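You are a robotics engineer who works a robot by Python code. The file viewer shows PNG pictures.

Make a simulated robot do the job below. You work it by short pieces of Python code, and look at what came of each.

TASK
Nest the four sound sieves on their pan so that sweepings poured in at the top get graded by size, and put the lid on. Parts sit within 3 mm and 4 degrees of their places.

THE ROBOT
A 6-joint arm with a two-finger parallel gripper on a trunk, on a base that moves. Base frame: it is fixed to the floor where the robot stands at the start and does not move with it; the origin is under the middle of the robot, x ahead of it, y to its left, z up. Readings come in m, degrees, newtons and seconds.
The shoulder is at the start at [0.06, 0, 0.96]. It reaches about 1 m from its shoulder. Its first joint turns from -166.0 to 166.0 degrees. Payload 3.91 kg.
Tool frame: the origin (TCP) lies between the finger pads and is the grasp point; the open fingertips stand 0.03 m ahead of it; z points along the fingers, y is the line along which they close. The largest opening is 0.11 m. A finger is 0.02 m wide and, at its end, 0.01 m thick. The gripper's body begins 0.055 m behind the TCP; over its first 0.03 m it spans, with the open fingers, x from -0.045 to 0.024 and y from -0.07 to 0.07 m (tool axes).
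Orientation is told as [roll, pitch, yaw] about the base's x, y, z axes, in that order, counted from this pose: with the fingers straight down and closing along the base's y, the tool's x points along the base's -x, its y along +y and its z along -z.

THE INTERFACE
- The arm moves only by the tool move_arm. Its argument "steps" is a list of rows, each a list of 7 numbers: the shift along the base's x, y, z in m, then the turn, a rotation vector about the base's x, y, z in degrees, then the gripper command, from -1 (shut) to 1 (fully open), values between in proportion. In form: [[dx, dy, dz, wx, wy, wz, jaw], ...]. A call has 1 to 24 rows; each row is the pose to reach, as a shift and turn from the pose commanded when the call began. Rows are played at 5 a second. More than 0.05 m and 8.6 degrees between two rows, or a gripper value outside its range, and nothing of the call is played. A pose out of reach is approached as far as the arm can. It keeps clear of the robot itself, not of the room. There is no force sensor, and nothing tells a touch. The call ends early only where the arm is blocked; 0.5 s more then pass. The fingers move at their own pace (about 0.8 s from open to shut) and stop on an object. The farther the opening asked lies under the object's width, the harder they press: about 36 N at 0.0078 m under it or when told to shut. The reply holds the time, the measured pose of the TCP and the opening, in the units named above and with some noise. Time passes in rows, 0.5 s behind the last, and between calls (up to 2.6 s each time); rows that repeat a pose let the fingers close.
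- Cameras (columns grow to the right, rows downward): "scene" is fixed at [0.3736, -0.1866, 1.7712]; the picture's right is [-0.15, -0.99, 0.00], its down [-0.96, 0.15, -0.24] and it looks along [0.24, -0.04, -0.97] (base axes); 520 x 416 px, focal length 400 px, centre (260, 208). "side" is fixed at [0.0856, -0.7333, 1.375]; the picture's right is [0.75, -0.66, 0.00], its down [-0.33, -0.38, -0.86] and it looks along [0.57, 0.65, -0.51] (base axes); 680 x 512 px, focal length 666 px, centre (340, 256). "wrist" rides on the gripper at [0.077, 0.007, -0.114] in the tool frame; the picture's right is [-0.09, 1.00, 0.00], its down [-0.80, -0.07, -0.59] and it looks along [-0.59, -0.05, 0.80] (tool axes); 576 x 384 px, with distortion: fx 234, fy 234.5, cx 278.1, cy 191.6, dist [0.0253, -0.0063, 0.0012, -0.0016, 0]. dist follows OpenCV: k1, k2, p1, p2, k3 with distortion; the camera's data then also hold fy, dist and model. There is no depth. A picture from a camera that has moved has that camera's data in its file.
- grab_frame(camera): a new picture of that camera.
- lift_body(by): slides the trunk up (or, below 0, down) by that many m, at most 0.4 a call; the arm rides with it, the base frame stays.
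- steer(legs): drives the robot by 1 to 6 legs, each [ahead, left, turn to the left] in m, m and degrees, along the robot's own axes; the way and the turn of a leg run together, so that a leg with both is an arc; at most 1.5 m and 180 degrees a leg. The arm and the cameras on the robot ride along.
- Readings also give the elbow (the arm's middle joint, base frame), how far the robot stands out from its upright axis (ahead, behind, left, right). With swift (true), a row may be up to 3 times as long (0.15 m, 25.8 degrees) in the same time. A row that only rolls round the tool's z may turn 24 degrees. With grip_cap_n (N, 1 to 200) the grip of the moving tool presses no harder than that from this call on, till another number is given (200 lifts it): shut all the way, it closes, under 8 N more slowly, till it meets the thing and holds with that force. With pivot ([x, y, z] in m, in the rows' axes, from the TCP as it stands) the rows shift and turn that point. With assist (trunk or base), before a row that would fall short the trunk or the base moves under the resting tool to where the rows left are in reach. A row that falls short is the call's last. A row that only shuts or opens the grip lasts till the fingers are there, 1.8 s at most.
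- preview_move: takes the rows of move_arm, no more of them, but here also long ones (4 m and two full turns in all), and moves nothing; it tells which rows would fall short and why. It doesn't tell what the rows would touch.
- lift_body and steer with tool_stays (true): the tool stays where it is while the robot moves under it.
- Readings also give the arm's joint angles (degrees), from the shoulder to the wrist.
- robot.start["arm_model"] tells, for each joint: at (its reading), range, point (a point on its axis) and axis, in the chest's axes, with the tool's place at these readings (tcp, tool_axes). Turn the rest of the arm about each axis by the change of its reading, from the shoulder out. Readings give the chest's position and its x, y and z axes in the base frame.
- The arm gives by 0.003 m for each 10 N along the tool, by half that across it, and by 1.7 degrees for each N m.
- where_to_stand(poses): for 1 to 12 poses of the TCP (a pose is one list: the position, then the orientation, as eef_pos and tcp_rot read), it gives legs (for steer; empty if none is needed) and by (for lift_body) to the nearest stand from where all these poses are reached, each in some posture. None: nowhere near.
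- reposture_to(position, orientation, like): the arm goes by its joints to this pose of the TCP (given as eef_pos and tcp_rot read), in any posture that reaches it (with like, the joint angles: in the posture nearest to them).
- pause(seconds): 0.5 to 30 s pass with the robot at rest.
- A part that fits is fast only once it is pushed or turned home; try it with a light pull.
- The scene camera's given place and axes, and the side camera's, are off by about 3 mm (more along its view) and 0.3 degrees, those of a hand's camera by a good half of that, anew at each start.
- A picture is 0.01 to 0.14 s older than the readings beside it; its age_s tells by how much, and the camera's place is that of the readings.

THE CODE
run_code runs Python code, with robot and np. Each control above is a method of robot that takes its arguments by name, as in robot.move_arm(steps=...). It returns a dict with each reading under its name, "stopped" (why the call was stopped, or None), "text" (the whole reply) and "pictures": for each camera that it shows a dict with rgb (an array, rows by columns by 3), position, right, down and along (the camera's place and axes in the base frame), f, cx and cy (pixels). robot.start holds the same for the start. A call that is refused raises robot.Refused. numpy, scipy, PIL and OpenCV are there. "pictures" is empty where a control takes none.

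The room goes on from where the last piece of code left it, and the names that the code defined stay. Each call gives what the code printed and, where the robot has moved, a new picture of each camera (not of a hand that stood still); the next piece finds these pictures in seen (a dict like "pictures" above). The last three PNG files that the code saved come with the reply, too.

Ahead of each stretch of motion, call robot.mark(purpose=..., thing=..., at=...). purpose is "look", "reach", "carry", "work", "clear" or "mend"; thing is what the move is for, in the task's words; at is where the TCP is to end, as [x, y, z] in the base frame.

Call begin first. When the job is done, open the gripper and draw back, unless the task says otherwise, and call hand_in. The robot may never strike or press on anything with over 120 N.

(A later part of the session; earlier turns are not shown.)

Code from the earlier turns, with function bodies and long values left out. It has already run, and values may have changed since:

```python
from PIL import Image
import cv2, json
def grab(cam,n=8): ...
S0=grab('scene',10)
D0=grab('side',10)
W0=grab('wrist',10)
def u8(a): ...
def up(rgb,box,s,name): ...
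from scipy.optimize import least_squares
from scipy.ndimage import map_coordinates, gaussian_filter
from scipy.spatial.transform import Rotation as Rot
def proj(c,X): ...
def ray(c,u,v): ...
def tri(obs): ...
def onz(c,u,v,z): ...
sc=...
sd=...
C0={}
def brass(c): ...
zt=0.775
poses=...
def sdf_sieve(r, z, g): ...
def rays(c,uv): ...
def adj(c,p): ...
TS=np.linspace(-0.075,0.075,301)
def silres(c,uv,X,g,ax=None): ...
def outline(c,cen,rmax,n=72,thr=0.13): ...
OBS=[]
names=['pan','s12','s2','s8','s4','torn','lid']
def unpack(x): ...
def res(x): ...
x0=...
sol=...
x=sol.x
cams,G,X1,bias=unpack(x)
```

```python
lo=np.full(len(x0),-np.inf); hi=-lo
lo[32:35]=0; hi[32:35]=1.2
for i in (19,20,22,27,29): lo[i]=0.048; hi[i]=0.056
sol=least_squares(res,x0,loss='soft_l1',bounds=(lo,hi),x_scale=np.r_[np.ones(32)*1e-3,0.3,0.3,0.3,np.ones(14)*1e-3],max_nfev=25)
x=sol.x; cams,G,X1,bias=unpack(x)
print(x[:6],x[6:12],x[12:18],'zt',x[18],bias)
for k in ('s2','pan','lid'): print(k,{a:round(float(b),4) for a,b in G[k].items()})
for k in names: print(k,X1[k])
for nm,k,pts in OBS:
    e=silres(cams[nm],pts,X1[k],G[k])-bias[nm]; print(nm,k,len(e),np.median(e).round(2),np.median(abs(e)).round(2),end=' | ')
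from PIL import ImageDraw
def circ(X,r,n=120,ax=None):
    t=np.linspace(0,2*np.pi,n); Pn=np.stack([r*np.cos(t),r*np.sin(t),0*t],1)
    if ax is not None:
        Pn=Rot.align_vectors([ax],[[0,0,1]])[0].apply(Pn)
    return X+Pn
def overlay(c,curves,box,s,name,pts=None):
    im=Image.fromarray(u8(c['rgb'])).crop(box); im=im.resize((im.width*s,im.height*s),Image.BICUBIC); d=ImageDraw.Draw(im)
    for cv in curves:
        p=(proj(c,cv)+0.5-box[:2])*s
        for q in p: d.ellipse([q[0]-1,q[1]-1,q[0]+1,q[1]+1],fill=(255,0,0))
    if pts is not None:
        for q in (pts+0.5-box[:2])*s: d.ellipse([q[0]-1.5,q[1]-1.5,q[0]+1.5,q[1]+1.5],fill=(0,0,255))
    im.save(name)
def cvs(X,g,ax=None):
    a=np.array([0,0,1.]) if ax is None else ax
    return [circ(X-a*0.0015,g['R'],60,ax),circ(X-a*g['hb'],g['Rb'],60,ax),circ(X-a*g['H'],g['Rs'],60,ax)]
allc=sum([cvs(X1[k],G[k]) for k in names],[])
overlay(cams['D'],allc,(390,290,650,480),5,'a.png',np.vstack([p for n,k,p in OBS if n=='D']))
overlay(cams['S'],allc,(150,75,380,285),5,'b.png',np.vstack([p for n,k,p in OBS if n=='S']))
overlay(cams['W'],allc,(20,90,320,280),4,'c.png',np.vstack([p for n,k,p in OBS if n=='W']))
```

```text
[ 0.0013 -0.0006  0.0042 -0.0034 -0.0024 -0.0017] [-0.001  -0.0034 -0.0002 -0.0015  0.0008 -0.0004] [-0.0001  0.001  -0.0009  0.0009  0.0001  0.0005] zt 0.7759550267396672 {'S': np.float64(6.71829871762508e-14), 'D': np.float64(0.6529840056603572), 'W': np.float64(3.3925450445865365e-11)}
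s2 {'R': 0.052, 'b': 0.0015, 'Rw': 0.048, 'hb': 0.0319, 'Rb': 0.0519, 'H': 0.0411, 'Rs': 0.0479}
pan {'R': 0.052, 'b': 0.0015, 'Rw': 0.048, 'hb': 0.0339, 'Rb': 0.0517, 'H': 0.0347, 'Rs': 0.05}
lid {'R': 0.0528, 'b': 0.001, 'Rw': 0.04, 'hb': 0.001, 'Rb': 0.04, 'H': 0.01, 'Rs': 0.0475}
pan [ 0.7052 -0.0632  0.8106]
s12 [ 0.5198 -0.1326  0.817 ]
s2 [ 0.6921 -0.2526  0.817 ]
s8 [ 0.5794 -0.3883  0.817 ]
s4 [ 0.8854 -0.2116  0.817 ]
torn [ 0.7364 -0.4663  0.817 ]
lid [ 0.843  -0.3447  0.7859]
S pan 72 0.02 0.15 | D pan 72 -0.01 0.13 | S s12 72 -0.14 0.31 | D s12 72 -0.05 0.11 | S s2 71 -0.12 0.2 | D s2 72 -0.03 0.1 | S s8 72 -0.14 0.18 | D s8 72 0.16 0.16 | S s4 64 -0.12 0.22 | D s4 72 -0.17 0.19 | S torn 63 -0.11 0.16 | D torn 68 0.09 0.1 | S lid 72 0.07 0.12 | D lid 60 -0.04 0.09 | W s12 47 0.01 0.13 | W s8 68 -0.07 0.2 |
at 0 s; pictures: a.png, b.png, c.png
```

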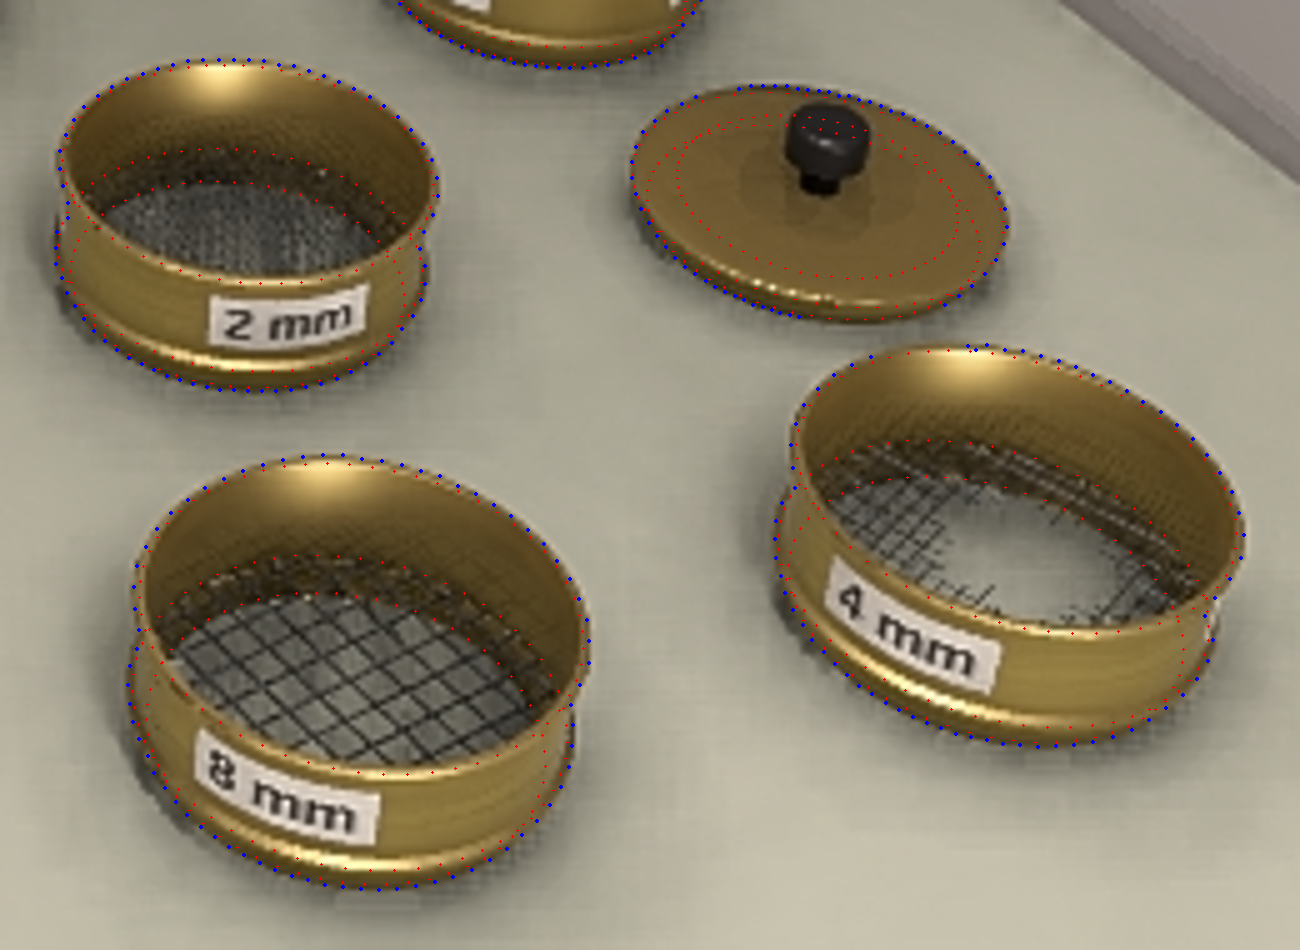

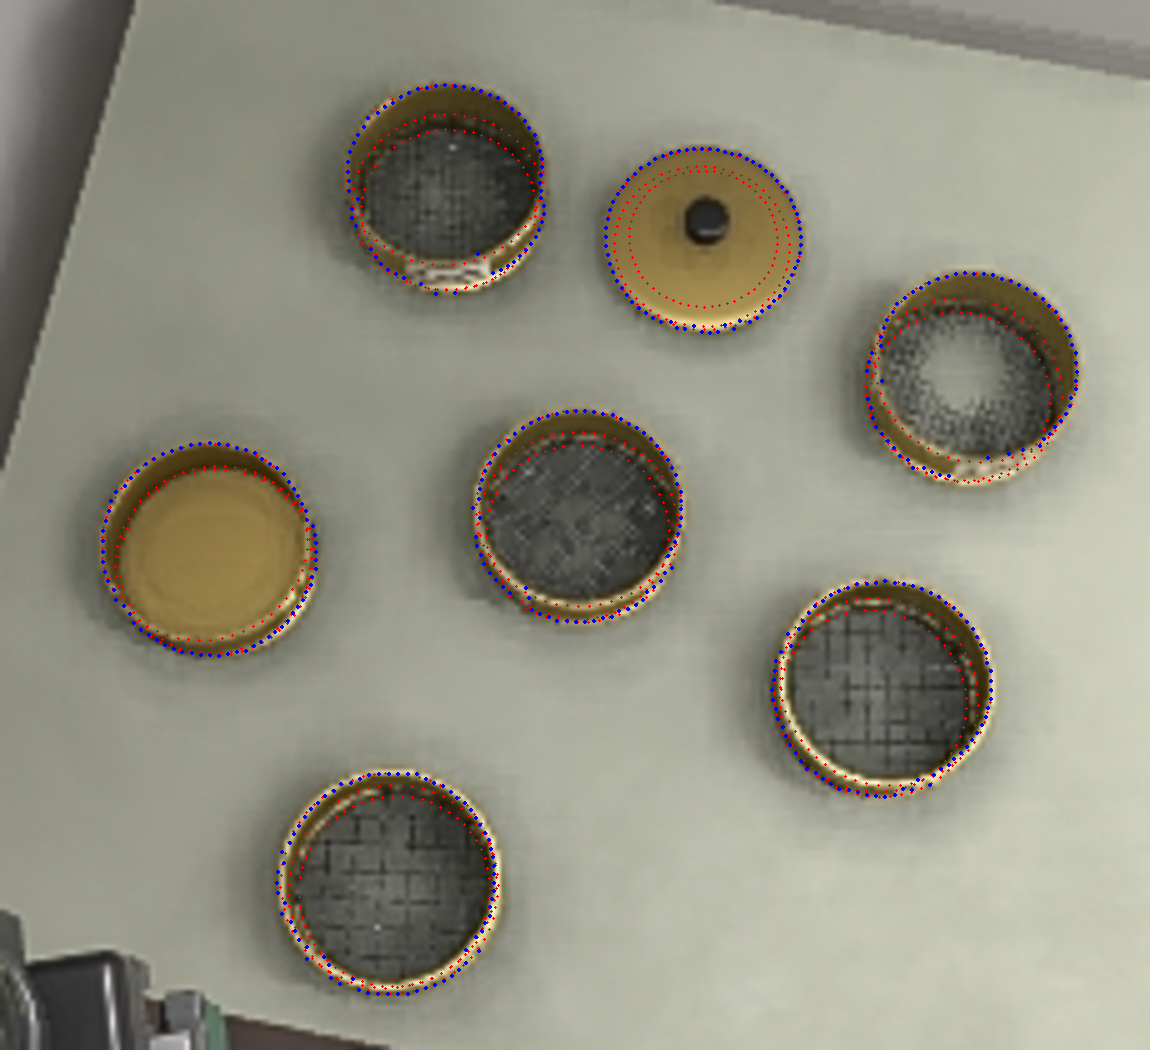

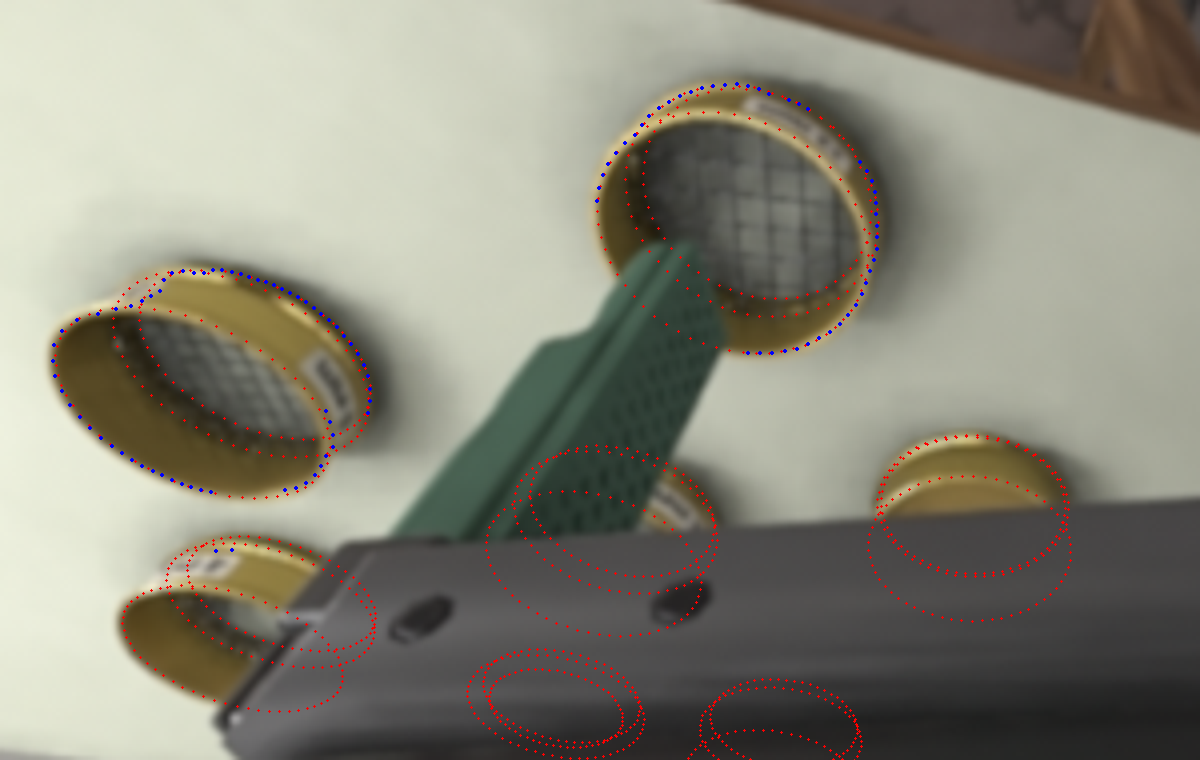

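```python
robot.mark(purpose='reach',thing='2 mm sieve',at=[0.692,-0.303,0.825])
r=robot.steer(legs=[[0.15,-0.07,0]])
print(r['text'])
```

```text
time: 1.7
eef_pos: [0.5892, -0.0762, 1.0387]
tcp_rot: [0.1, 0.1, 0.1]
grip_width: 0.1097
joint angles: [-8.7, 11.9, 0.0, 93.8, 0.0, 74.3, 8.6]
elbow: [0.2474, -0.0641, 1.391]
trunk travel left (down, up): [-0.375, 0.165]
robot x, y, heading: [0.1475, -0.0689, 0.1]
stands out: [0.484, 0.28, 0.28, 0.28]
chest position: [0.1505, -0.0687, 0.9589]
chest axes: [[1.0, 0.0014, -0.0006], [-0.0014, 1.0, 0.0], [0.0006, 0.0, 1.0]]
at 2 s; pictures: scene, wrist, side
```

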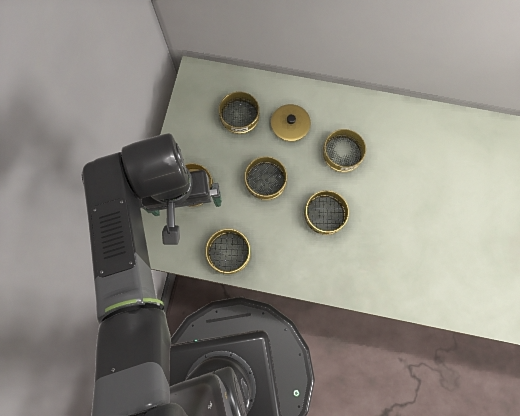

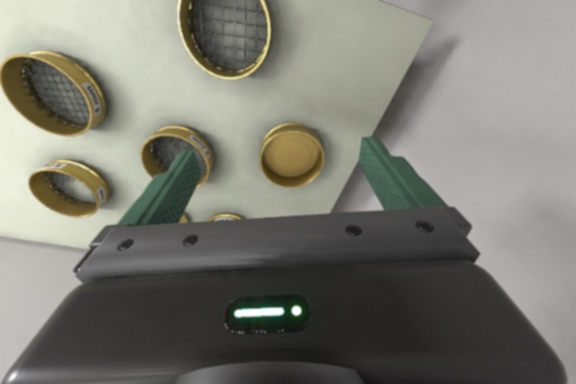

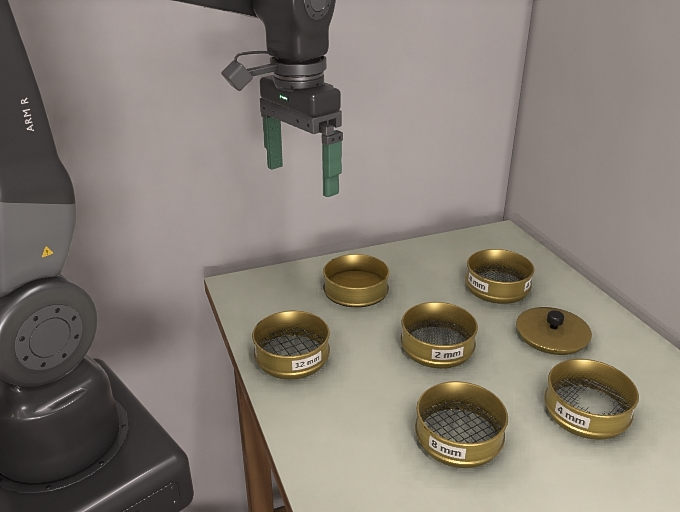

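```python
ps=[robot.grab_frame(camera='wrist')['pictures']['wrist'] for _ in range(6)]
for p in ps: print(p['position'],p['along'],p['right'])
W1=grab('wrist',12); D1=grab('side',6)
cur=np.array(r['eef_pos'],float)
def path(wps,vmax=0.045,ease=True):
    """wps: list of (xyz offset, rotvec, jaw); rounded polyline sampled with an eased speed"""
    pts=np.array([np.r_[w] for w in wps],float)
    return pts
def smooth_rows(way,n,jaw0,jaw1,rot=(0,0,0),jfrac=(0,1),blend=0.03):
    # way: offsets (without the start); corners rounded
    Pw=np.vstack([[0,0,0],way]).astype(float)
    dense=[Pw[0]]
    for i in range(1,len(Pw)-1):
        a,b,c=Pw[i-1],Pw[i],Pw[i+1]
        la,lc=np.linalg.norm(b-a),np.linalg.norm(c-b)
        da=min(blend,la*0.5); dc=min(blend,lc*0.5)
        p0=b-(b-a)/la*da; p2=b+(c-b)/lc*dc
        for t in np.linspace(0,1,15): dense.append((1-t)**2*p0+2*t*(1-t)*b+t*t*p2)
    dense.append(Pw[-1]); dense=np.array(dense)
    s=np.r_[0,np.cumsum(np.linalg.norm(np.diff(dense,axis=0),axis=1)+1e-9)]
    tt=(np.arange(n)+0.5)/n; v=np.minimum(1,np.minimum(tt/0.22,(1-tt)/0.3)+0.12); u=np.cumsum(v)/v.sum()
    rows=[]
    for f in u:
        p=[np.interp(f*s[-1],s,dense[:,j]) for j in range(3)]
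        jf=np.clip((f-jfrac[0])/(jfrac[1]-jfrac[0]),0,1)
        rows.append([*map(float,p),*[float(a*f) for a in rot],float(jaw0+(jaw1-jaw0)*jf)])
    return rows
def auto_rows(way,jaw0,jaw1,step=0.046,nmin=2,**kw):
    for n in range(nmin,25):
        rows=smooth_rows(way,n,jaw0,jaw1,**kw); A=np.vstack([np.zeros(7),rows])
        if np.linalg.norm(np.diff(A[:,:3],axis=0),axis=1).max()<=step and np.linalg.norm(np.diff(A[:,3:6],axis=0),axis=1).max()<=8: return rows
    raise ValueError
JO=-0.4
tgt=np.array([X1['s2'][0],X1['s2'][1]-0.0505,0.875])
rows=auto_rows([tgt-cur+[0,0,0.04],tgt-cur],1,JO,rot=(-0.1,-0.05,-0.08))
print(len(rows),robot.preview_move(steps=rows)['text'])
r=robot.move_arm(steps=rows); cmd=tgt.copy(); print(r['text'])
W2=grab('wrist',12); D2=grab('side',6)
up(W2['rgb'],(160,40,480,240),4,'a.png')
```

```text
[ 0.5121 -0.0707  1.1548] [ 0.5916 -0.0497 -0.8047] [0.0858 0.9964 0.0015]
[ 0.5121 -0.0707  1.1548] [ 0.5916 -0.0497 -0.8047] [0.0858 0.9964 0.0015]
[ 0.5121 -0.0707  1.1548] [ 0.5916 -0.0497 -0.8047] [0.0858 0.9964 0.0015]
[ 0.5121 -0.0707  1.1548] [ 0.5916 -0.0497 -0.8047] [0.0858 0.9964 0.0015]
[ 0.5121 -0.0707  1.1548] [ 0.5916 -0.0497 -0.8047] [0.0858 0.9964 0.0015]
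[ 0.5121 -0.0707  1.1548] [ 0.5916 -0.0497 -0.8047] [0.0858 0.9964 0.0015]
9 every row is in reach
time: 4.5
eef_pos: [0.6915, -0.3013, 0.8788]
tcp_rot: [-0.3, -0.1, 0.1]
grip_width: 0.0333
joint angles: [18.7, 41.5, 0.0, 80.0, -0.3, 58.2, -18.6]
elbow: [0.4441, -0.1488, 1.3137]
joints allow a turn about the tool's z of: [190.0, -150.0]
trunk travel left (down, up): [-0.375, 0.165]
robot x, y, heading: [0.1477, -0.069, 0.1]
stands out: [0.615, 0.28, 0.28, 0.288]
chest position: [0.152, -0.0688, 0.96]
chest axes: [[1.0, 0.0014, -0.0012], [-0.0014, 1.0, 0.0007], [0.0012, -0.0007, 1.0]]
at 5 s; pictures: scene, wrist, side, a.png
```

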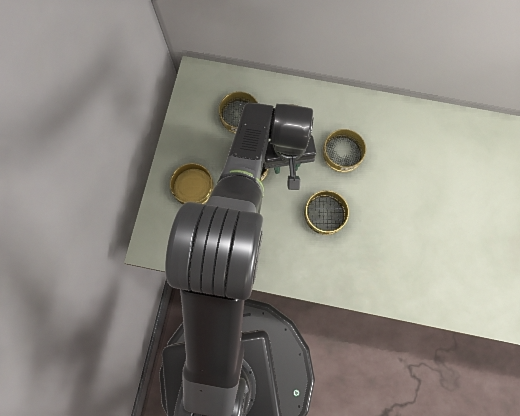

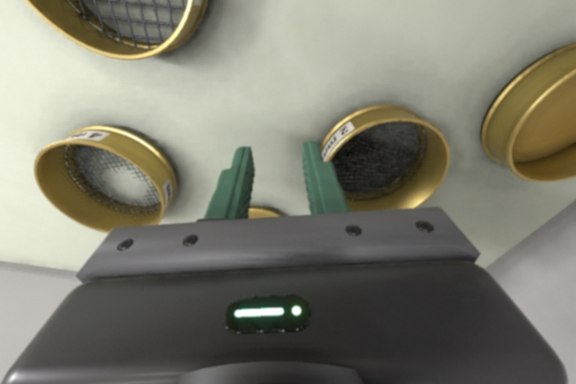

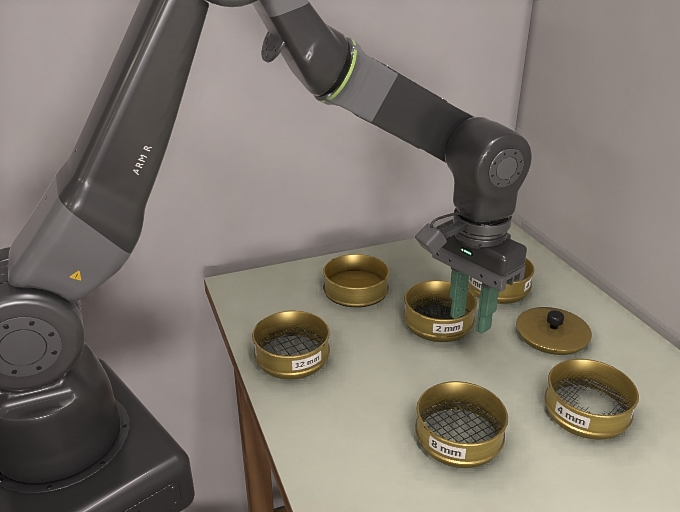

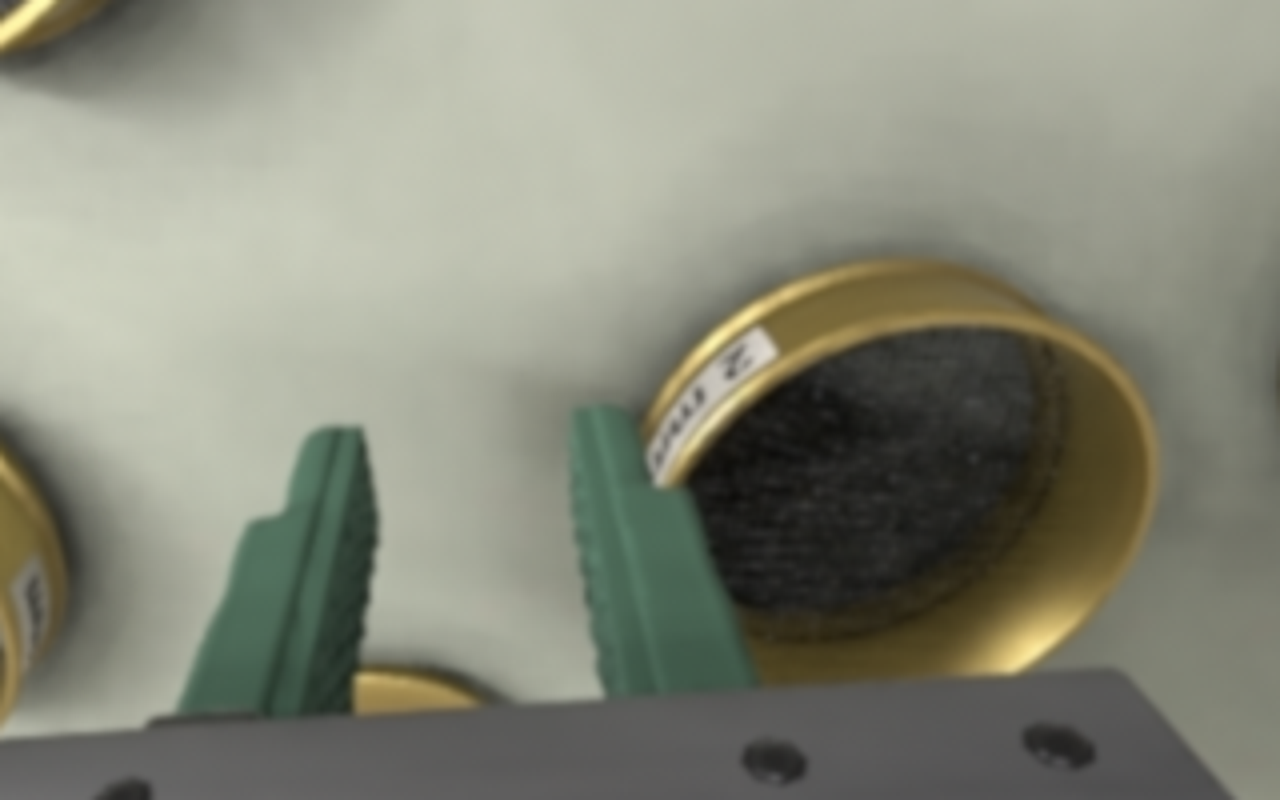

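```python
W2b=grab('wrist',12); D2b=grab('side',8); S2=grab('scene',8)
print(W2['position'],W2b['position'],W2b['along'])
print(np.abs(W2b['rgb']-W2['rgb']).mean(), np.abs(D2b['rgb']-D2['rgb']).mean())
overlay(adj(D2b,x[6:12]),allc,(230,220,660,490),3,'a.png')
overlay(adj(W2b,x[12:18]),allc,(0,0,576,260),2,'b.png')
overlay(adj(W1,x[12:18]),allc,(0,0,576,260),2,'c.png')
```

```text
[ 0.6155 -0.295   0.9931] [ 0.6155 -0.295   0.9931] [ 0.5954 -0.0551 -0.8015]
0.35620556741094395 0.3293589074627245
at 5 s; pictures: a.png, b.png, c.png
```

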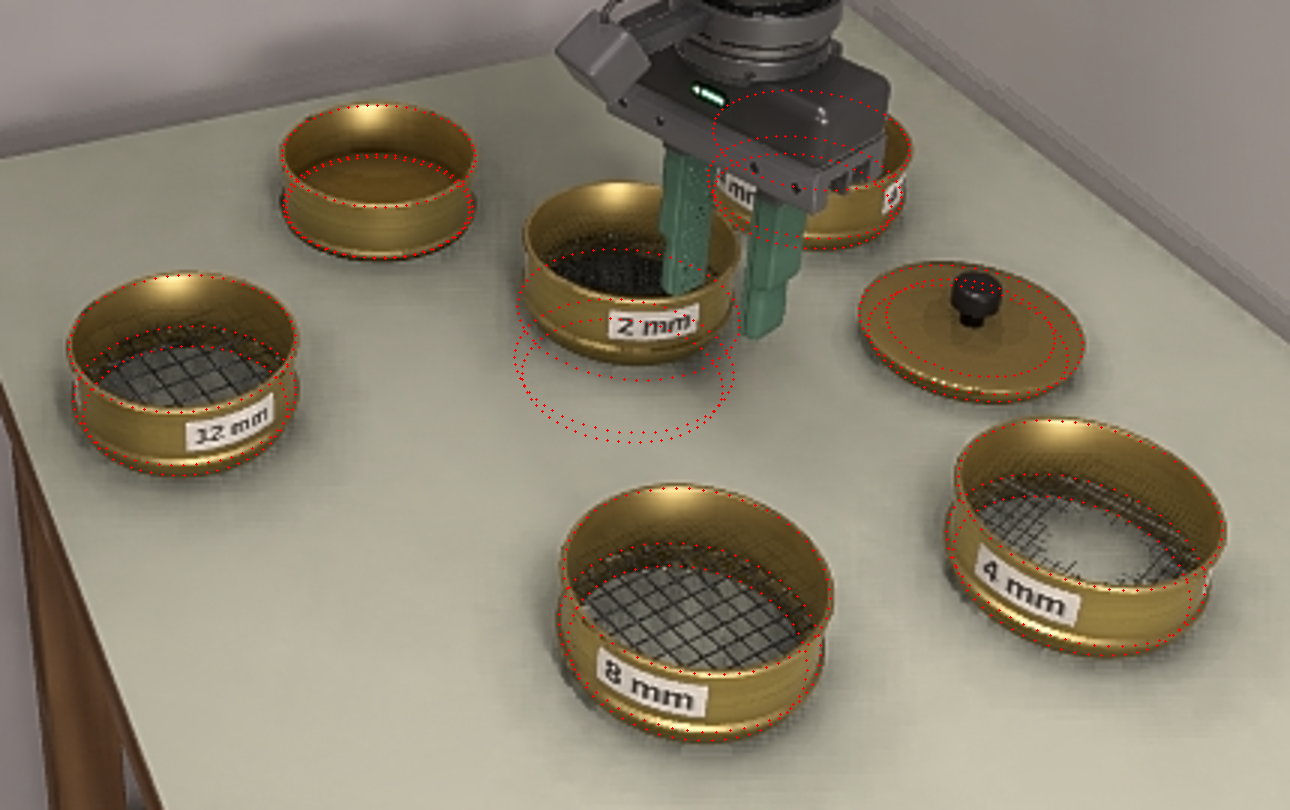

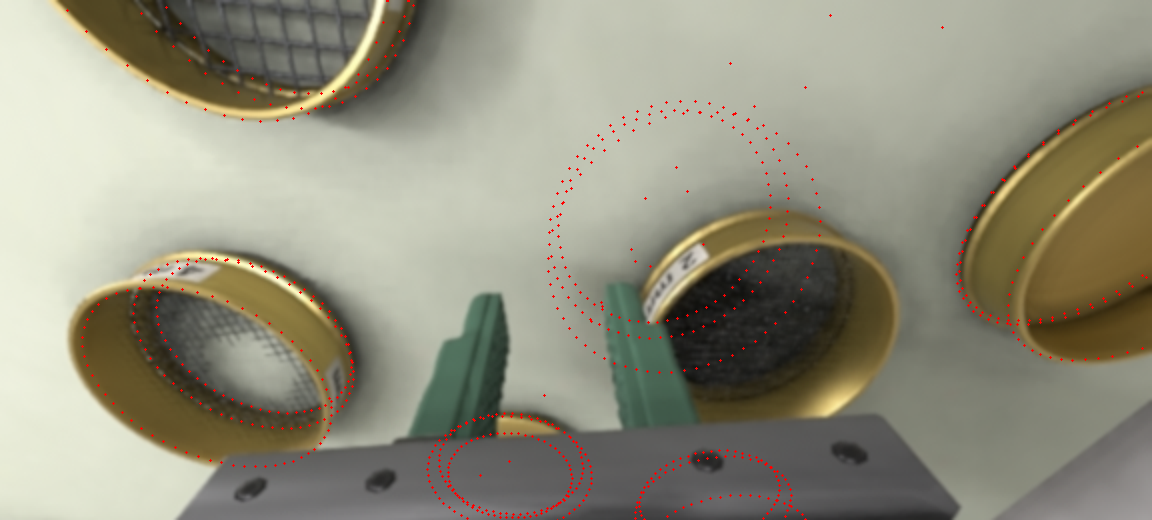

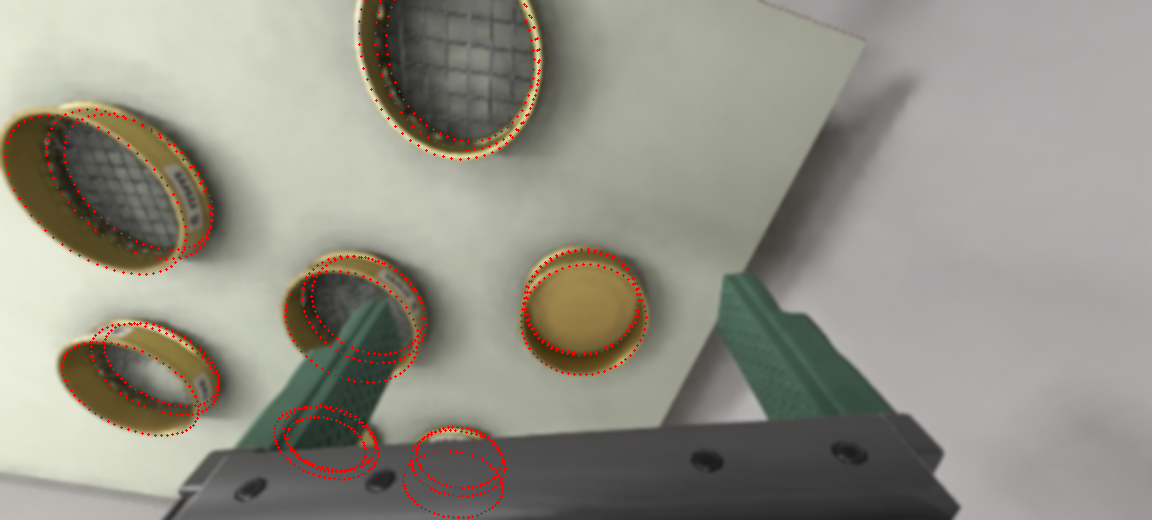

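```python
def adjw(c,p,q=None):
    # p: mount error in the camera's own axes; q: reading noise in base axes
    M=np.stack([c['right'],c['down'],c['along']],1)
    pp=np.r_[M@p[:3],M@p[3:6]]
    if q is not None: pp=pp+q
    return adj(c,pp)
def model_outline(c,X,g,n=90,ax=None):
    a=np.array([0,0,1.]) if ax is None else ax
    cen=proj(c,X-a*g['H']/2)[0]
    allp=np.vstack([proj(c,cv) for cv in [circ(X-a*g['b'],g['R'],240,ax),circ(X-a*g['hb'],g['Rb'],240,ax),circ(X-a*g['H'],g['Rs'],240,ax)]])
    hull=cv2.convexHull(allp.astype(np.float32))[:,0].astype(float); hull=np.vstack([hull,hull[:1]])
    s=np.r_[0,np.cumsum(np.linalg.norm(np.diff(hull,axis=0),axis=1))]
    t=np.linspace(0,s[-1],n,endpoint=False)
    f=lambda t:np.stack([np.interp(t%s[-1],s,hull[:,j]) for j in (0,1)],1)
    p=f(t); tg=f(t+1.5)-f(t-1.5); nr=np.stack([tg[:,1],-tg[:,0]],1); nr/=np.linalg.norm(nr,axis=1)[:,None]
    nr*=np.sign(((p-cen)*nr).sum(1))[:,None]
    return p,nr
def edges(c,X,g,w=5,n=90,ax=None,minlum=55):
    p,nr=model_outline(c,X,g,n,ax); a=c['rgb']; b=brass(c); lum=a.mean(2); green=(a[...,1]-a[...,0])/(a.sum(2)+30)
    Hh,Ww=b.shape; out=[]; ts=np.arange(w,-w-3,-0.1)
    for q,m in zip(p,nr):
        u=q[0]+ts*m[0]; v=q[1]+ts*m[1]
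        if u.min()<1 or v.min()<1 or u.max()>Ww-2 or v.max()>Hh-2: continue
        s=map_coordinates(b,[v,u],order=1); 
        if s[0]>0.075 or s[0]<-0.005 or s.max()<0.15: continue
        i=np.argmax(s>0.11)
        if i<15 or i>len(ts)-25: continue
        if map_coordinates(green,[v[:i],u[:i]],order=1).max()>0.035: continue
        o=s[max(i-25,0)]
        if o<0.008: continue
        inn=s[i:i+25].max()
        if inn<0.15: continue
        out.append((u[i],v[i]))
    return np.array(out).reshape(-1,2)
Dc=adj(D2b,x[6:12])
g=G['s2']
X2=onz(Dc,230+632/3,220+240/3,0.817); print(X2, onz(adj(W2b,x[12:18]),385,168,0.817))
Xi=dict(X1); Xi['s2b']=X2; Gi=dict(G); Gi['s2b']=g
views={'S0':(S0,'S'),'D0':(D0,'D'),'D2':(D2b,'D'),'W0':(W0,'W'),'W1':(W1,'W'),'W2':(W2b,'W')}
want={'S0':names,'D0':names,'D2':['s2b'],'W0':['s12','s8','torn','pan'],'W1':['s12','s8','torn','pan','s2'],'W2':['s8','torn','pan','s2b']}
OB=[]
for v,(c,t) in views.items():
    cc=adj(c,{'S':x[:6],'D':x[6:12],'W':x[12:18]}[t])
    for k in want[v]:
        e=edges(cc,Xi[k],Gi[k],w=7 if t=='W' else 4,n=60)
        if len(e)>5: OB.append((v,k,e))
for v,nm in (('W1','a.png'),('W2','b.png')):
    overlay(adj(views[v][0],x[12:18]),cvs(X2,g),(0,0,576,260),2,nm,np.vstack([e for vv,k,e in OB if vv==v]))
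overlay(Dc,cvs(X2,g),(390,260,500,360),8,'c.png',np.vstack([e for vv,k,e in OB if vv=='D2']))
print([(v,k,len(e)) for v,k,e in OB])
```

```text
[ 0.7366 -0.2163  0.817 ] [ 0.7278 -0.2115  0.817 ]
[('S0', 'pan', 60), ('S0', 's12', 52), ('S0', 's2', 54), ('S0', 's8', 54), ('S0', 's4', 46), ('S0', 'torn', 47), ('S0', 'lid', 60), ('D0', 'pan', 60), ('D0', 's12', 58), ('D0', 's2', 59), ('D0', 's8', 58), ('D0', 's4', 57), ('D0', 'torn', 59), ('D0', 'lid', 60), ('D2', 's2b', 39), ('W0', 's12', 39), ('W0', 's8', 55), ('W0', 'torn', 28), ('W0', 'pan', 23), ('W1', 's12', 24), ('W1', 's8', 50), ('W1', 'torn', 51), ('W1', 'pan', 60), ('W1', 's2', 33), ('W2', 's8', 15), ('W2', 'torn', 42), ('W2', 'pan', 27), ('W2', 's2b', 23)]
at 5 s; pictures: a.png, b.png, c.png
```

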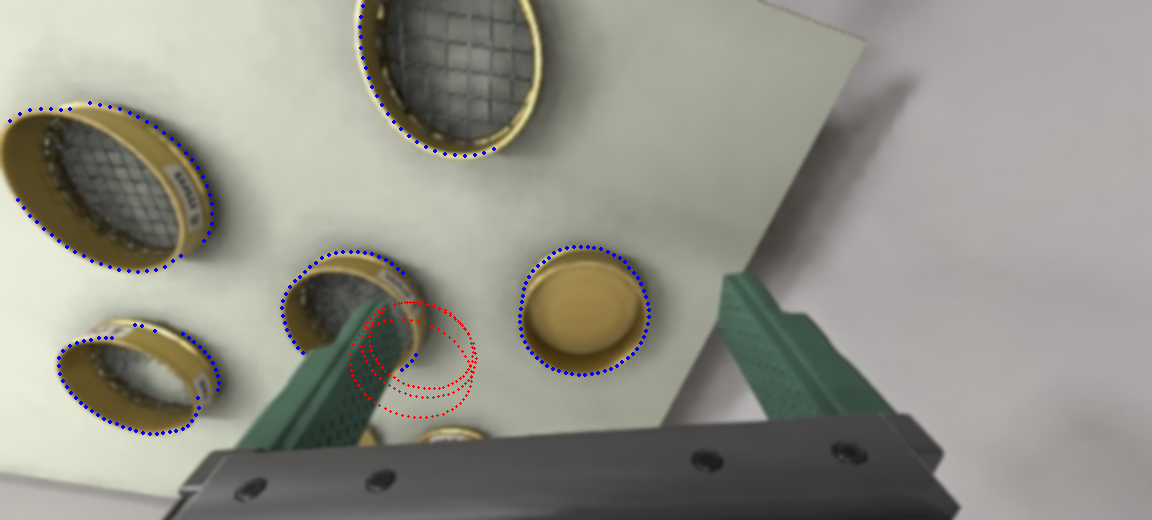

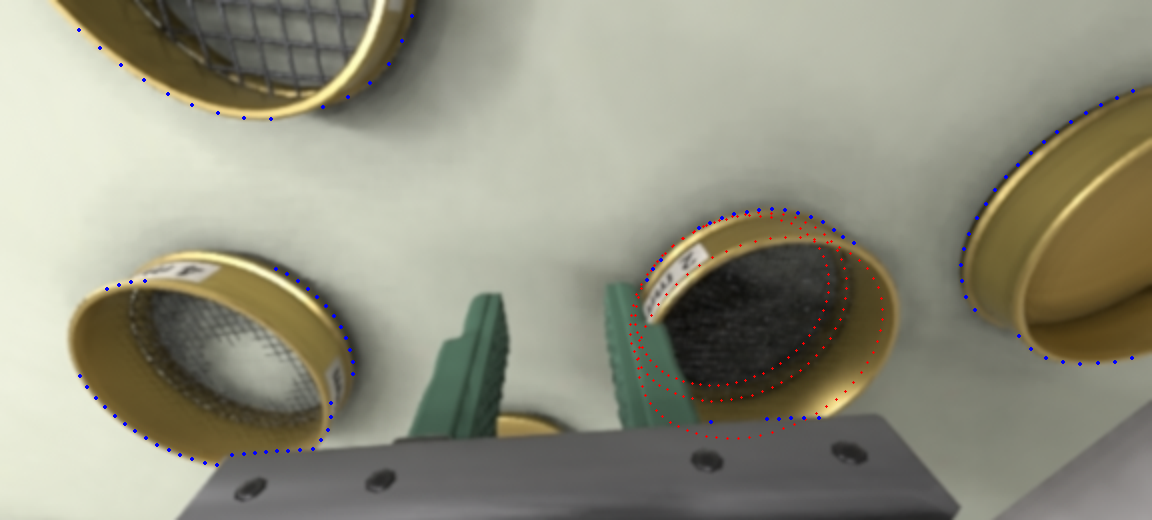

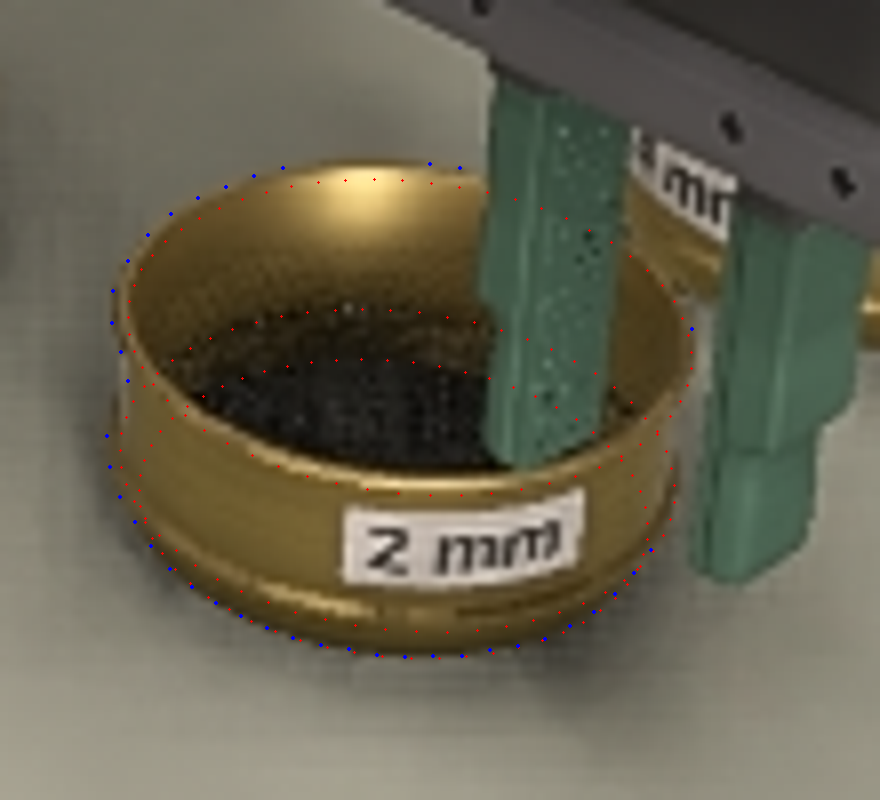

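```python
import time
def raycirc(o,d,C,R,ax):
    # signed distance between rays and a circle (positive if the ray passes outside), and depth
    dz=d@ax; t=((C-o)@ax)/dz; q=o+d*t[:,None]-C; rho=np.linalg.norm(q,axis=1); sg=np.sign(rho-R)
    e1=np.cross(ax,[1.,0,0]); e1/=np.linalg.norm(e1); e2=np.cross(ax,e1)
    th=np.arctan2(q@e2,q@e1)
    def f(th):
        Pq=C+R*(np.cos(th)[...,None]*e1+np.sin(th)[...,None]*e2)-o
        dd=d if th.ndim==1 else d[:,None,:]
        tt=(Pq*dd).sum(-1); return (Pq**2).sum(-1)-tt**2,tt
    for _ in range(4):
        h=1e-3; a,_t=f(th-h); b,tt=f(th); c_,_t=f(th+h)
        g2=(a-2*b+c_)/h**2; th=th-np.clip((c_-a)/(2*h)/np.maximum(g2,2e-4),-0.3,0.3)
    b,tt=f(th)
    return sg*np.sqrt(np.maximum(b,0)),tt
EZ=np.array([0,0,1.])
def silres(c,uv,X,g,ax=None):
    ax=EZ if ax is None else ax
    d=rays(c,uv); o=c['position']; out=[]
    for zz,R,b in ((g['b'],g['R']-g['b'],g['b']),(g['hb'],g['Rb']-g['b'],g['b']),(g['H'],g['Rs'],0)):
        s,t=raycirc(o,d,X-ax*zz,R,ax); out.append((s-b)/t*c['f'])
    # the wall between the beads
    for fz in (0.25,0.5,0.75):
        s,t=raycirc(o,d,X-ax*g['hb']*fz,g['Rw'],ax); out.append(s/t*c['f'])
    return np.min(out,0)
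def bodyok(e): return e[e[:,1]<224-(e[:,0]-95)*0.066] if len(e) else e
class BA:
    def __init__(s):
        s.p={}; s.prior={}
    def add(s,k,v,sig=None,mu=None):
        s.p[k]=np.atleast_1d(np.array(v,float))
        if sig is not None: s.prior[k]=(np.atleast_1d(np.array(v if mu is None else mu,float)),np.atleast_1d(np.array(sig,float)))
B=BA(); sg=np.array([.003]*3+[.005]*3)
B.add('S',x[:6],sg,np.zeros(6)); B.add('D',x[6:12],sg,np.zeros(6)); B.add('W',np.zeros(6),sg*0.55)
B.add('Wi',np.zeros(3),[1.0,0.7,0.7])
B.add('zt',0.776); B.add('gs',[0.0525,0.032,0.0525,0.0415,0.048],[.003]*5); B.add('gp',[0.0355,0.034,0.0525],[.003]*3); B.add('gl',[0.0528,0.010,0.0475],[.003]*3)
B.add('bias',[0.2,0.7,0.2],[0.3]*3)
for k in names: B.add('o_'+k,X1[k][:2])
B.add('o_s2b',[0.736,-0.211])
for v in ('W0','W1','W2'): B.add('n_'+v,np.zeros(6),[0.0004]*3+[0.001]*3)
def geom(p,k):
    R,hb,Rb,H,Rs=p['gs']; gs=dict(R=R,b=0.0015,Rw=R-0.002,hb=hb,Rb=Rb,H=H,Rs=Rs)
    if k.startswith('pan'): return dict(gs,H=p['gp'][0],hb=p['gp'][1],Rb=p['gp'][2],Rs=0.049)
    if k.startswith('lid'): return dict(R=p['gl'][0],b=0.001,Rw=0.04,hb=0.001,Rb=0.04,H=p['gl'][1],Rs=p['gl'][2])
    return gs
def place(p,k):
    o=p['o_'+k]
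    return o if len(o)==3 else np.r_[o,p['zt'][0]+geom(p,k)['H']]
def camof(p,c,t,v=None):
    if t=='W':
        c=adjw(c,p['W'],p.get('n_'+str(v))); c['f']=c['f']+p['Wi'][0]; c['fy']=c['fy']+p['Wi'][0]; c['cx']=c['cx']+p['Wi'][1]; c['cy']=c['cy']+p['Wi'][2]; return c
    return adj(c,p[t])
def extract(w=4):
    OB=[]
    for v,(c,t) in views.items():
        cc=camof(B.p,c,t,v)
        for k in want[v]:
            e=edges(cc,place(B.p,k),geom(B.p,k),w=w+2 if t=='W' else 4,n=60)
            if t=='W': e=bodyok(e)
            if len(e)>5: OB.append((v,k,e))
    return OB
def solve(OB,nfev=15):
    keys=list(B.p); sizes=[len(B.p[k]) for k in keys]; off=np.r_[0,np.cumsum(sizes)]
    sc=np.concatenate([np.full(n,0.3 if k in('bias','Wi') else 1e-3) for k,n in zip(keys,sizes)])
    z0=np.concatenate([B.p[k] for k in keys])
    def up_(z): 
        y=z0+z*sc; return {k:y[off[i]:off[i+1]] for i,k in enumerate(keys)}
    def f(z):
        p=up_(z); cs={v:camof(p,c,t,v) for v,(c,t) in views.items()}; out=[]
        for v,k,e in OB:
            rr=(silres(cs[v],e,place(p,k),geom(p,k))-p['bias']['SDW'.index(views[v][1])])/0.35
            out.append(0.5*np.sign(rr)*np.sqrt(np.log1p(rr**2)))
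        for k,(mu,s_) in B.prior.items(): out.append((p[k]-mu)/s_)
        return np.concatenate(out)
    def jac(z):
        f0=f(z); return np.stack([(f(z+1e-3*e)-f0)/1e-3 for e in np.eye(len(z))],1)
    so=least_squares(f,np.zeros(len(z0)),jac=jac,max_nfev=nfev)
    B.p=up_(so.x); sd=np.sqrt(np.diag(np.linalg.pinv(so.jac.T@so.jac)))*sc
    B.sd={k:sd[off[i]:off[i+1]] for i,k in enumerate(keys)}
def report(OB):
    for k in B.p: print(k,B.p[k],'+-',B.sd[k])
    for v,k,e in OB:
        c,t=views[v]; rr=silres(camof(B.p,c,t,v),e,place(B.p,k),geom(B.p,k))-B.p['bias']['SDW'.index(t)]
        print(v,k,len(e),np.median(rr).round(2),np.median(abs(rr)).round(2),end=' | ')
t0=time.time()
OB=extract(7); solve(OB,10); OB=extract(3); solve(OB,12); report(OB); print(time.time()-t0)
ac=lambda ks:sum([cvs(place(B.p,k),geom(B.p,k)) for k in ks],[])
overlay(camof(B.p,W2b,'W','W2'),ac(want['W2']),(0,0,576,260),2,'a.png',np.vstack([e for vv,k,e in OB if vv=='W2']))
```

```text
S [ 0.0006 -0.0012  0.0017 -0.0035 -0.0024 -0.0029] +- [0.0023 0.0024 0.0021 0.0025 0.0025 0.0019]
D [-0.0001 -0.0002  0.0027 -0.0024  0.0034 -0.0018] +- [0.0018 0.002  0.0018 0.0014 0.0014 0.0019]
W [ 0.0006 -0.0007  0.0009  0.     -0.0002 -0.0025] +- [0.0014 0.0014 0.0015 0.0021 0.0016 0.0015]
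Wi [ 0.2458  0.3602 -0.1581] +- [0.7084 0.5599 0.5226]
zt [0.7795] +- [0.0017]
gs [0.0529 0.0327 0.0526 0.041  0.049 ] +- [0.0002 0.0007 0.0003 0.0005 0.0004]
gp [0.0352 0.0345 0.0524] +- [0.0007 0.0006 0.0004]
gl [0.0537 0.0101 0.0487] +- [0.0004 0.0007 0.0007]
bias [-0.1354  0.2106 -0.2047] +- [0.0903 0.1264 0.1161]
o_pan [ 0.7025 -0.065 ] +- [0.0017 0.0017]
o_s12 [ 0.5183 -0.1326] +- [0.0016 0.0016]
o_s2 [ 0.6894 -0.2529] +- [0.0017 0.0016]
o_s8 [ 0.5776 -0.3876] +- [0.0015 0.0015]
o_s4 [ 0.8813 -0.2128] +- [0.0019 0.0018]
o_torn [ 0.7333 -0.4656] +- [0.0017 0.0016]
o_lid [ 0.8391 -0.345 ] +- [0.0019 0.0017]
o_s2b [ 0.7346 -0.2142] +- [0.0017 0.0017]
n_W0 [-0.0001  0.      0.     -0.0004  0.0003 -0.0001] +- [0.0004 0.0004 0.0004 0.0008 0.0009 0.0009]
n_W1 [ 0.0003 -0.0003  0.0001 -0.0006 -0.0006  0.0005] +- [0.0003 0.0003 0.0004 0.0008 0.0009 0.0008]
n_W2 [-0.0002  0.0003 -0.0002  0.0008  0.0004 -0.0001] +- [0.0004 0.0004 0.0004 0.0009 0.001  0.0009]
S0 pan 60 0.03 0.17 | S0 s12 50 0.11 0.21 | S0 s2 55 -0.06 0.22 | S0 s8 55 -0.17 0.25 | S0 s4 47 -0.05 0.17 | S0 torn 49 -0.07 0.13 | S0 lid 60 0.08 0.09 | D0 pan 60 -0.02 0.16 | D0 s12 59 0.0 0.13 | D0 s2 59 -0.06 0.13 | D0 s8 58 0.08 0.13 | D0 s4 57 -0.08 0.12 | D0 torn 59 0.01 0.11 | D0 lid 60 -0.01 0.11 | D2 s2b 45 0.03 0.14 | W0 s12 39 -0.01 0.12 | W0 s8 53 -0.16 0.17 | W0 pan 22 -0.28 0.28 | W1 s12 22 -0.34 0.34 | W1 s8 49 -0.01 0.08 | W1 torn 47 -0.11 0.12 | W1 pan 59 0.04 0.16 | W1 s2 35 0.04 0.14 | W2 s8 14 0.2 0.2 | W2 torn 34 0.15 0.16 | W2 pan 27 0.09 0.09 | W2 s2b 30 0.13 0.15 | 106.90433621406555
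at 5 s; pictures: a.png
```

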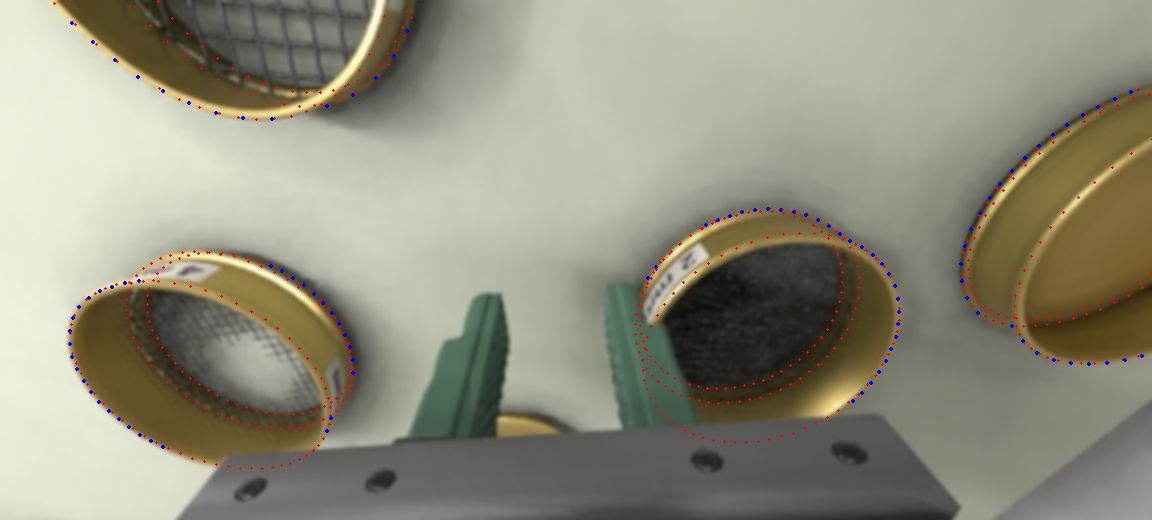

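```python
Rt0=np.diag([-1.,1,-1])
Mc=Rt0.T@np.stack([W0['right'],W0['down'],W0['along']],1)   # camera axes in the tool frame
def tcp(c):
    M=np.stack([c['right'],c['down'],c['along']],1); R=Rot.from_matrix(M@Mc.T).as_matrix()
    return c['position']-R@np.array([0.077,0.007,-0.114]), Rot.from_matrix(R@Rt0.T).as_rotvec(degrees=True), R
print(tcp(W1)[:2],tcp(W2b)[:2])
cmd=tcp(W1)[0]+(tgt-cur); print('cmd',cmd)
def go(way,j0,j1,step=0.046,extra=[],show=True,**kw):
    global cmd
    rows=auto_rows([np.array(w)-cmd for w in way],j0,j1,step=step,**kw)
    for j in extra: rows.append(rows[-1][:6]+[j])
    r=robot.move_arm(steps=rows); cmd=np.array(way[-1],float)
    p,rv,_=tcp(r['pictures']['wrist'])
    print(len(rows),'rows; stopped',r['stopped'],'t',r['time'],'cmd',cmd,'tcp',p,rv,'eef',r['eef_pos'],'w',r['grip_width'])
    return r
RW=0.0505
Xs=place(B.p,'s2b'); gpos=Xs+[0,-RW,0.008]
robot.mark(purpose='reach',thing='2 mm sieve',at=[float(a) for a in gpos])
r=go([gpos+[0,0,0.045],gpos],JO,JO,step=0.028,blend=0.02)
W3=grab('wrist',10); D3=grab('side',6)
overlay(camof(B.p,W3,'W'),ac(['s2b']),(220,0,576,240),3,'a.png')
overlay(camof(B.p,D3,'D'),ac(['s2b']),(390,230,540,370),6,'b.png')
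```

```text
(array([ 0.589 , -0.0775,  1.0407]), array([0.0678, 0.0641, 0.0355])) (array([ 0.6929, -0.3026,  0.8794]), array([-0.3133, -0.2104,  0.03  ]))
cmd [ 0.6919 -0.3044  0.877 ]
Traceback (most recent call last):
  File "code12", line 20, in <module>
    r=go([gpos+[0,0,0.045],gpos],JO,JO,step=0.028,blend=0.02)
  File "code12", line 14, in go
    p,rv,_=tcp(r['pictures']['wrist'])
               ~~~~~~~~~~~~~^^^^^^^^^
KeyError: 'wrist'
at 6 s; pictures: scene, wrist, side
```

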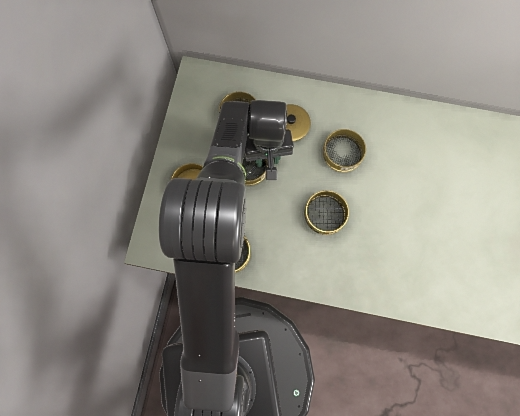

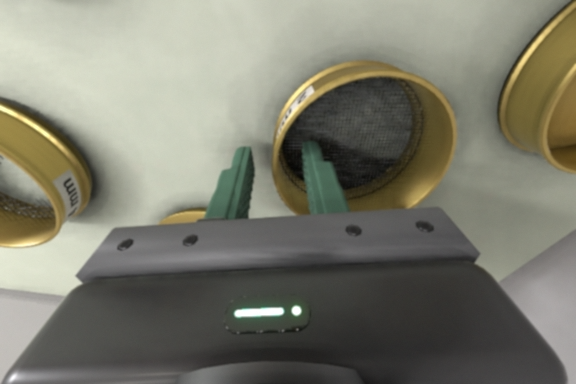

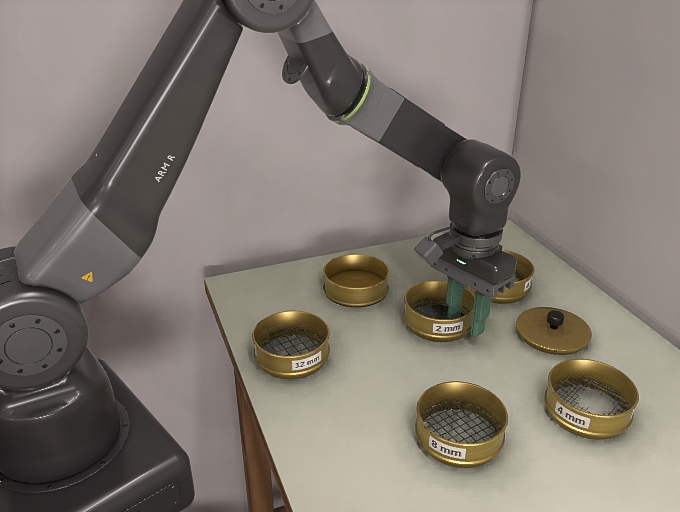

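```python
def go(way,j0,j1,step=0.046,extra=[],**kw):
    global cmd
    rows=auto_rows([np.array(w)-cmd for w in way],j0,j1,step=step,**kw)
    for j in extra: rows.append(rows[-1][:6]+[j])
    r=robot.move_arm(steps=rows); cmd=np.array(way[-1],float)
    say(r,len(rows)); return r
def say(r,n=0):
    p,rv,_=tcp(robot.grab_frame(camera='wrist')['pictures']['wrist'])
    print(n,'rows; stopped',r['stopped'],'t',r['time'],'cmd',cmd,'tcp',p,rv,'eef',r['eef_pos'],r['tcp_rot'],'w',r['grip_width'])
W3=grab('wrist',10); D3=grab('side',6)
print(cmd,tcp(W3)[:2])
def fitobj(obs,X0,g,tilt=False,fixz=False,w=4,iters=2,ax0=None,verbose=True,masks=None):
    X=np.array(X0,float); tl=np.zeros(2) if ax0 is None else np.array(ax0[:2])
    axf=lambda t:np.r_[t,np.sqrt(1-t@t)]
    for it in range(iters):
        E=[]
        for i,(c,t) in enumerate(obs):
            e=edges(c,X,g,w=(w if it==0 else 3)+(2 if t=='W' else 0),n=120,ax=axf(tl))
            if t=='W': e=bodyok(e)
            if masks and masks[i] is not None and len(e): e=e[masks[i](e)]
            E.append(e)
        def f(z):
            Xq=X+z[:3]*1e-3*np.array([1,1,0 if fixz else 1]); a=axf(tl+z[3:5]*0.01*tilt)
            return np.concatenate([(silres(c,e,Xq,g,a)-B.p['bias']['SDW'.index(t)])/0.35 for (c,t),e in zip(obs,E) if len(e)]+[z*0.01])
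        so=least_squares(f,np.zeros(5),loss='cauchy',diff_step=None,jac=lambda z:np.stack([(f(z+1e-3*e)-f(z))/1e-3 for e in np.eye(5)],1))
        X=X+so.x[:3]*1e-3*np.array([1,1,0 if fixz else 1]); tl=tl+so.x[3:5]*0.01*tilt
    if verbose: print('fit',X,'tilt deg',np.degrees(tl),'n',[len(e) for e in E],'med res px',(np.median(abs(so.fun[:-5]))*0.35).round(2))
    return X,axf(tl),E
gS=geom(B.p,'s2')
w3=camof(B.p,W3,'W'); d3=camof(B.p,D3,'D')
Xw,_,E=fitobj([(w3,'W')],Xs,gS)
fitobj([(w3,'W')],Xs,gS,fixz=True); fitobj([(d3,'D')],Xs,gS,fixz=True)
p,_,R=tcp(W3)
def tool(c,pts): p,_,R=tcp(c); return p+np.array(pts)@R.T
fing=[tool(W3,[[xx,s*yy,zz] for zz in np.linspace(-0.02,0.03,11)]) for s in (1,-1) for xx in (0.01,-0.01) for yy in (0.0166,)]
overlay(w3,cvs(Xw,gS)+fing,(190,40,480,240),4,'a.png',E[0])
overlay(d3,ac(['s2b'])+fing,(390,230,540,370),7,'b.png')
```

```text
[ 0.7346 -0.2647  0.8285] (array([ 0.7352, -0.2642,  0.8316]), array([-0.3064, -0.0575,  0.0672]))
fit [ 0.7343 -0.2145  0.8228] tilt deg [0. 0.] n [82] med res px 0.15
fit [ 0.7347 -0.2145  0.8205] tilt deg [0. 0.] n [82] med res px 0.58
fit [ 0.7349 -0.2142  0.8205] tilt deg [0. 0.] n [81] med res px 0.12
at 6 s; pictures: a.png, b.png
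```

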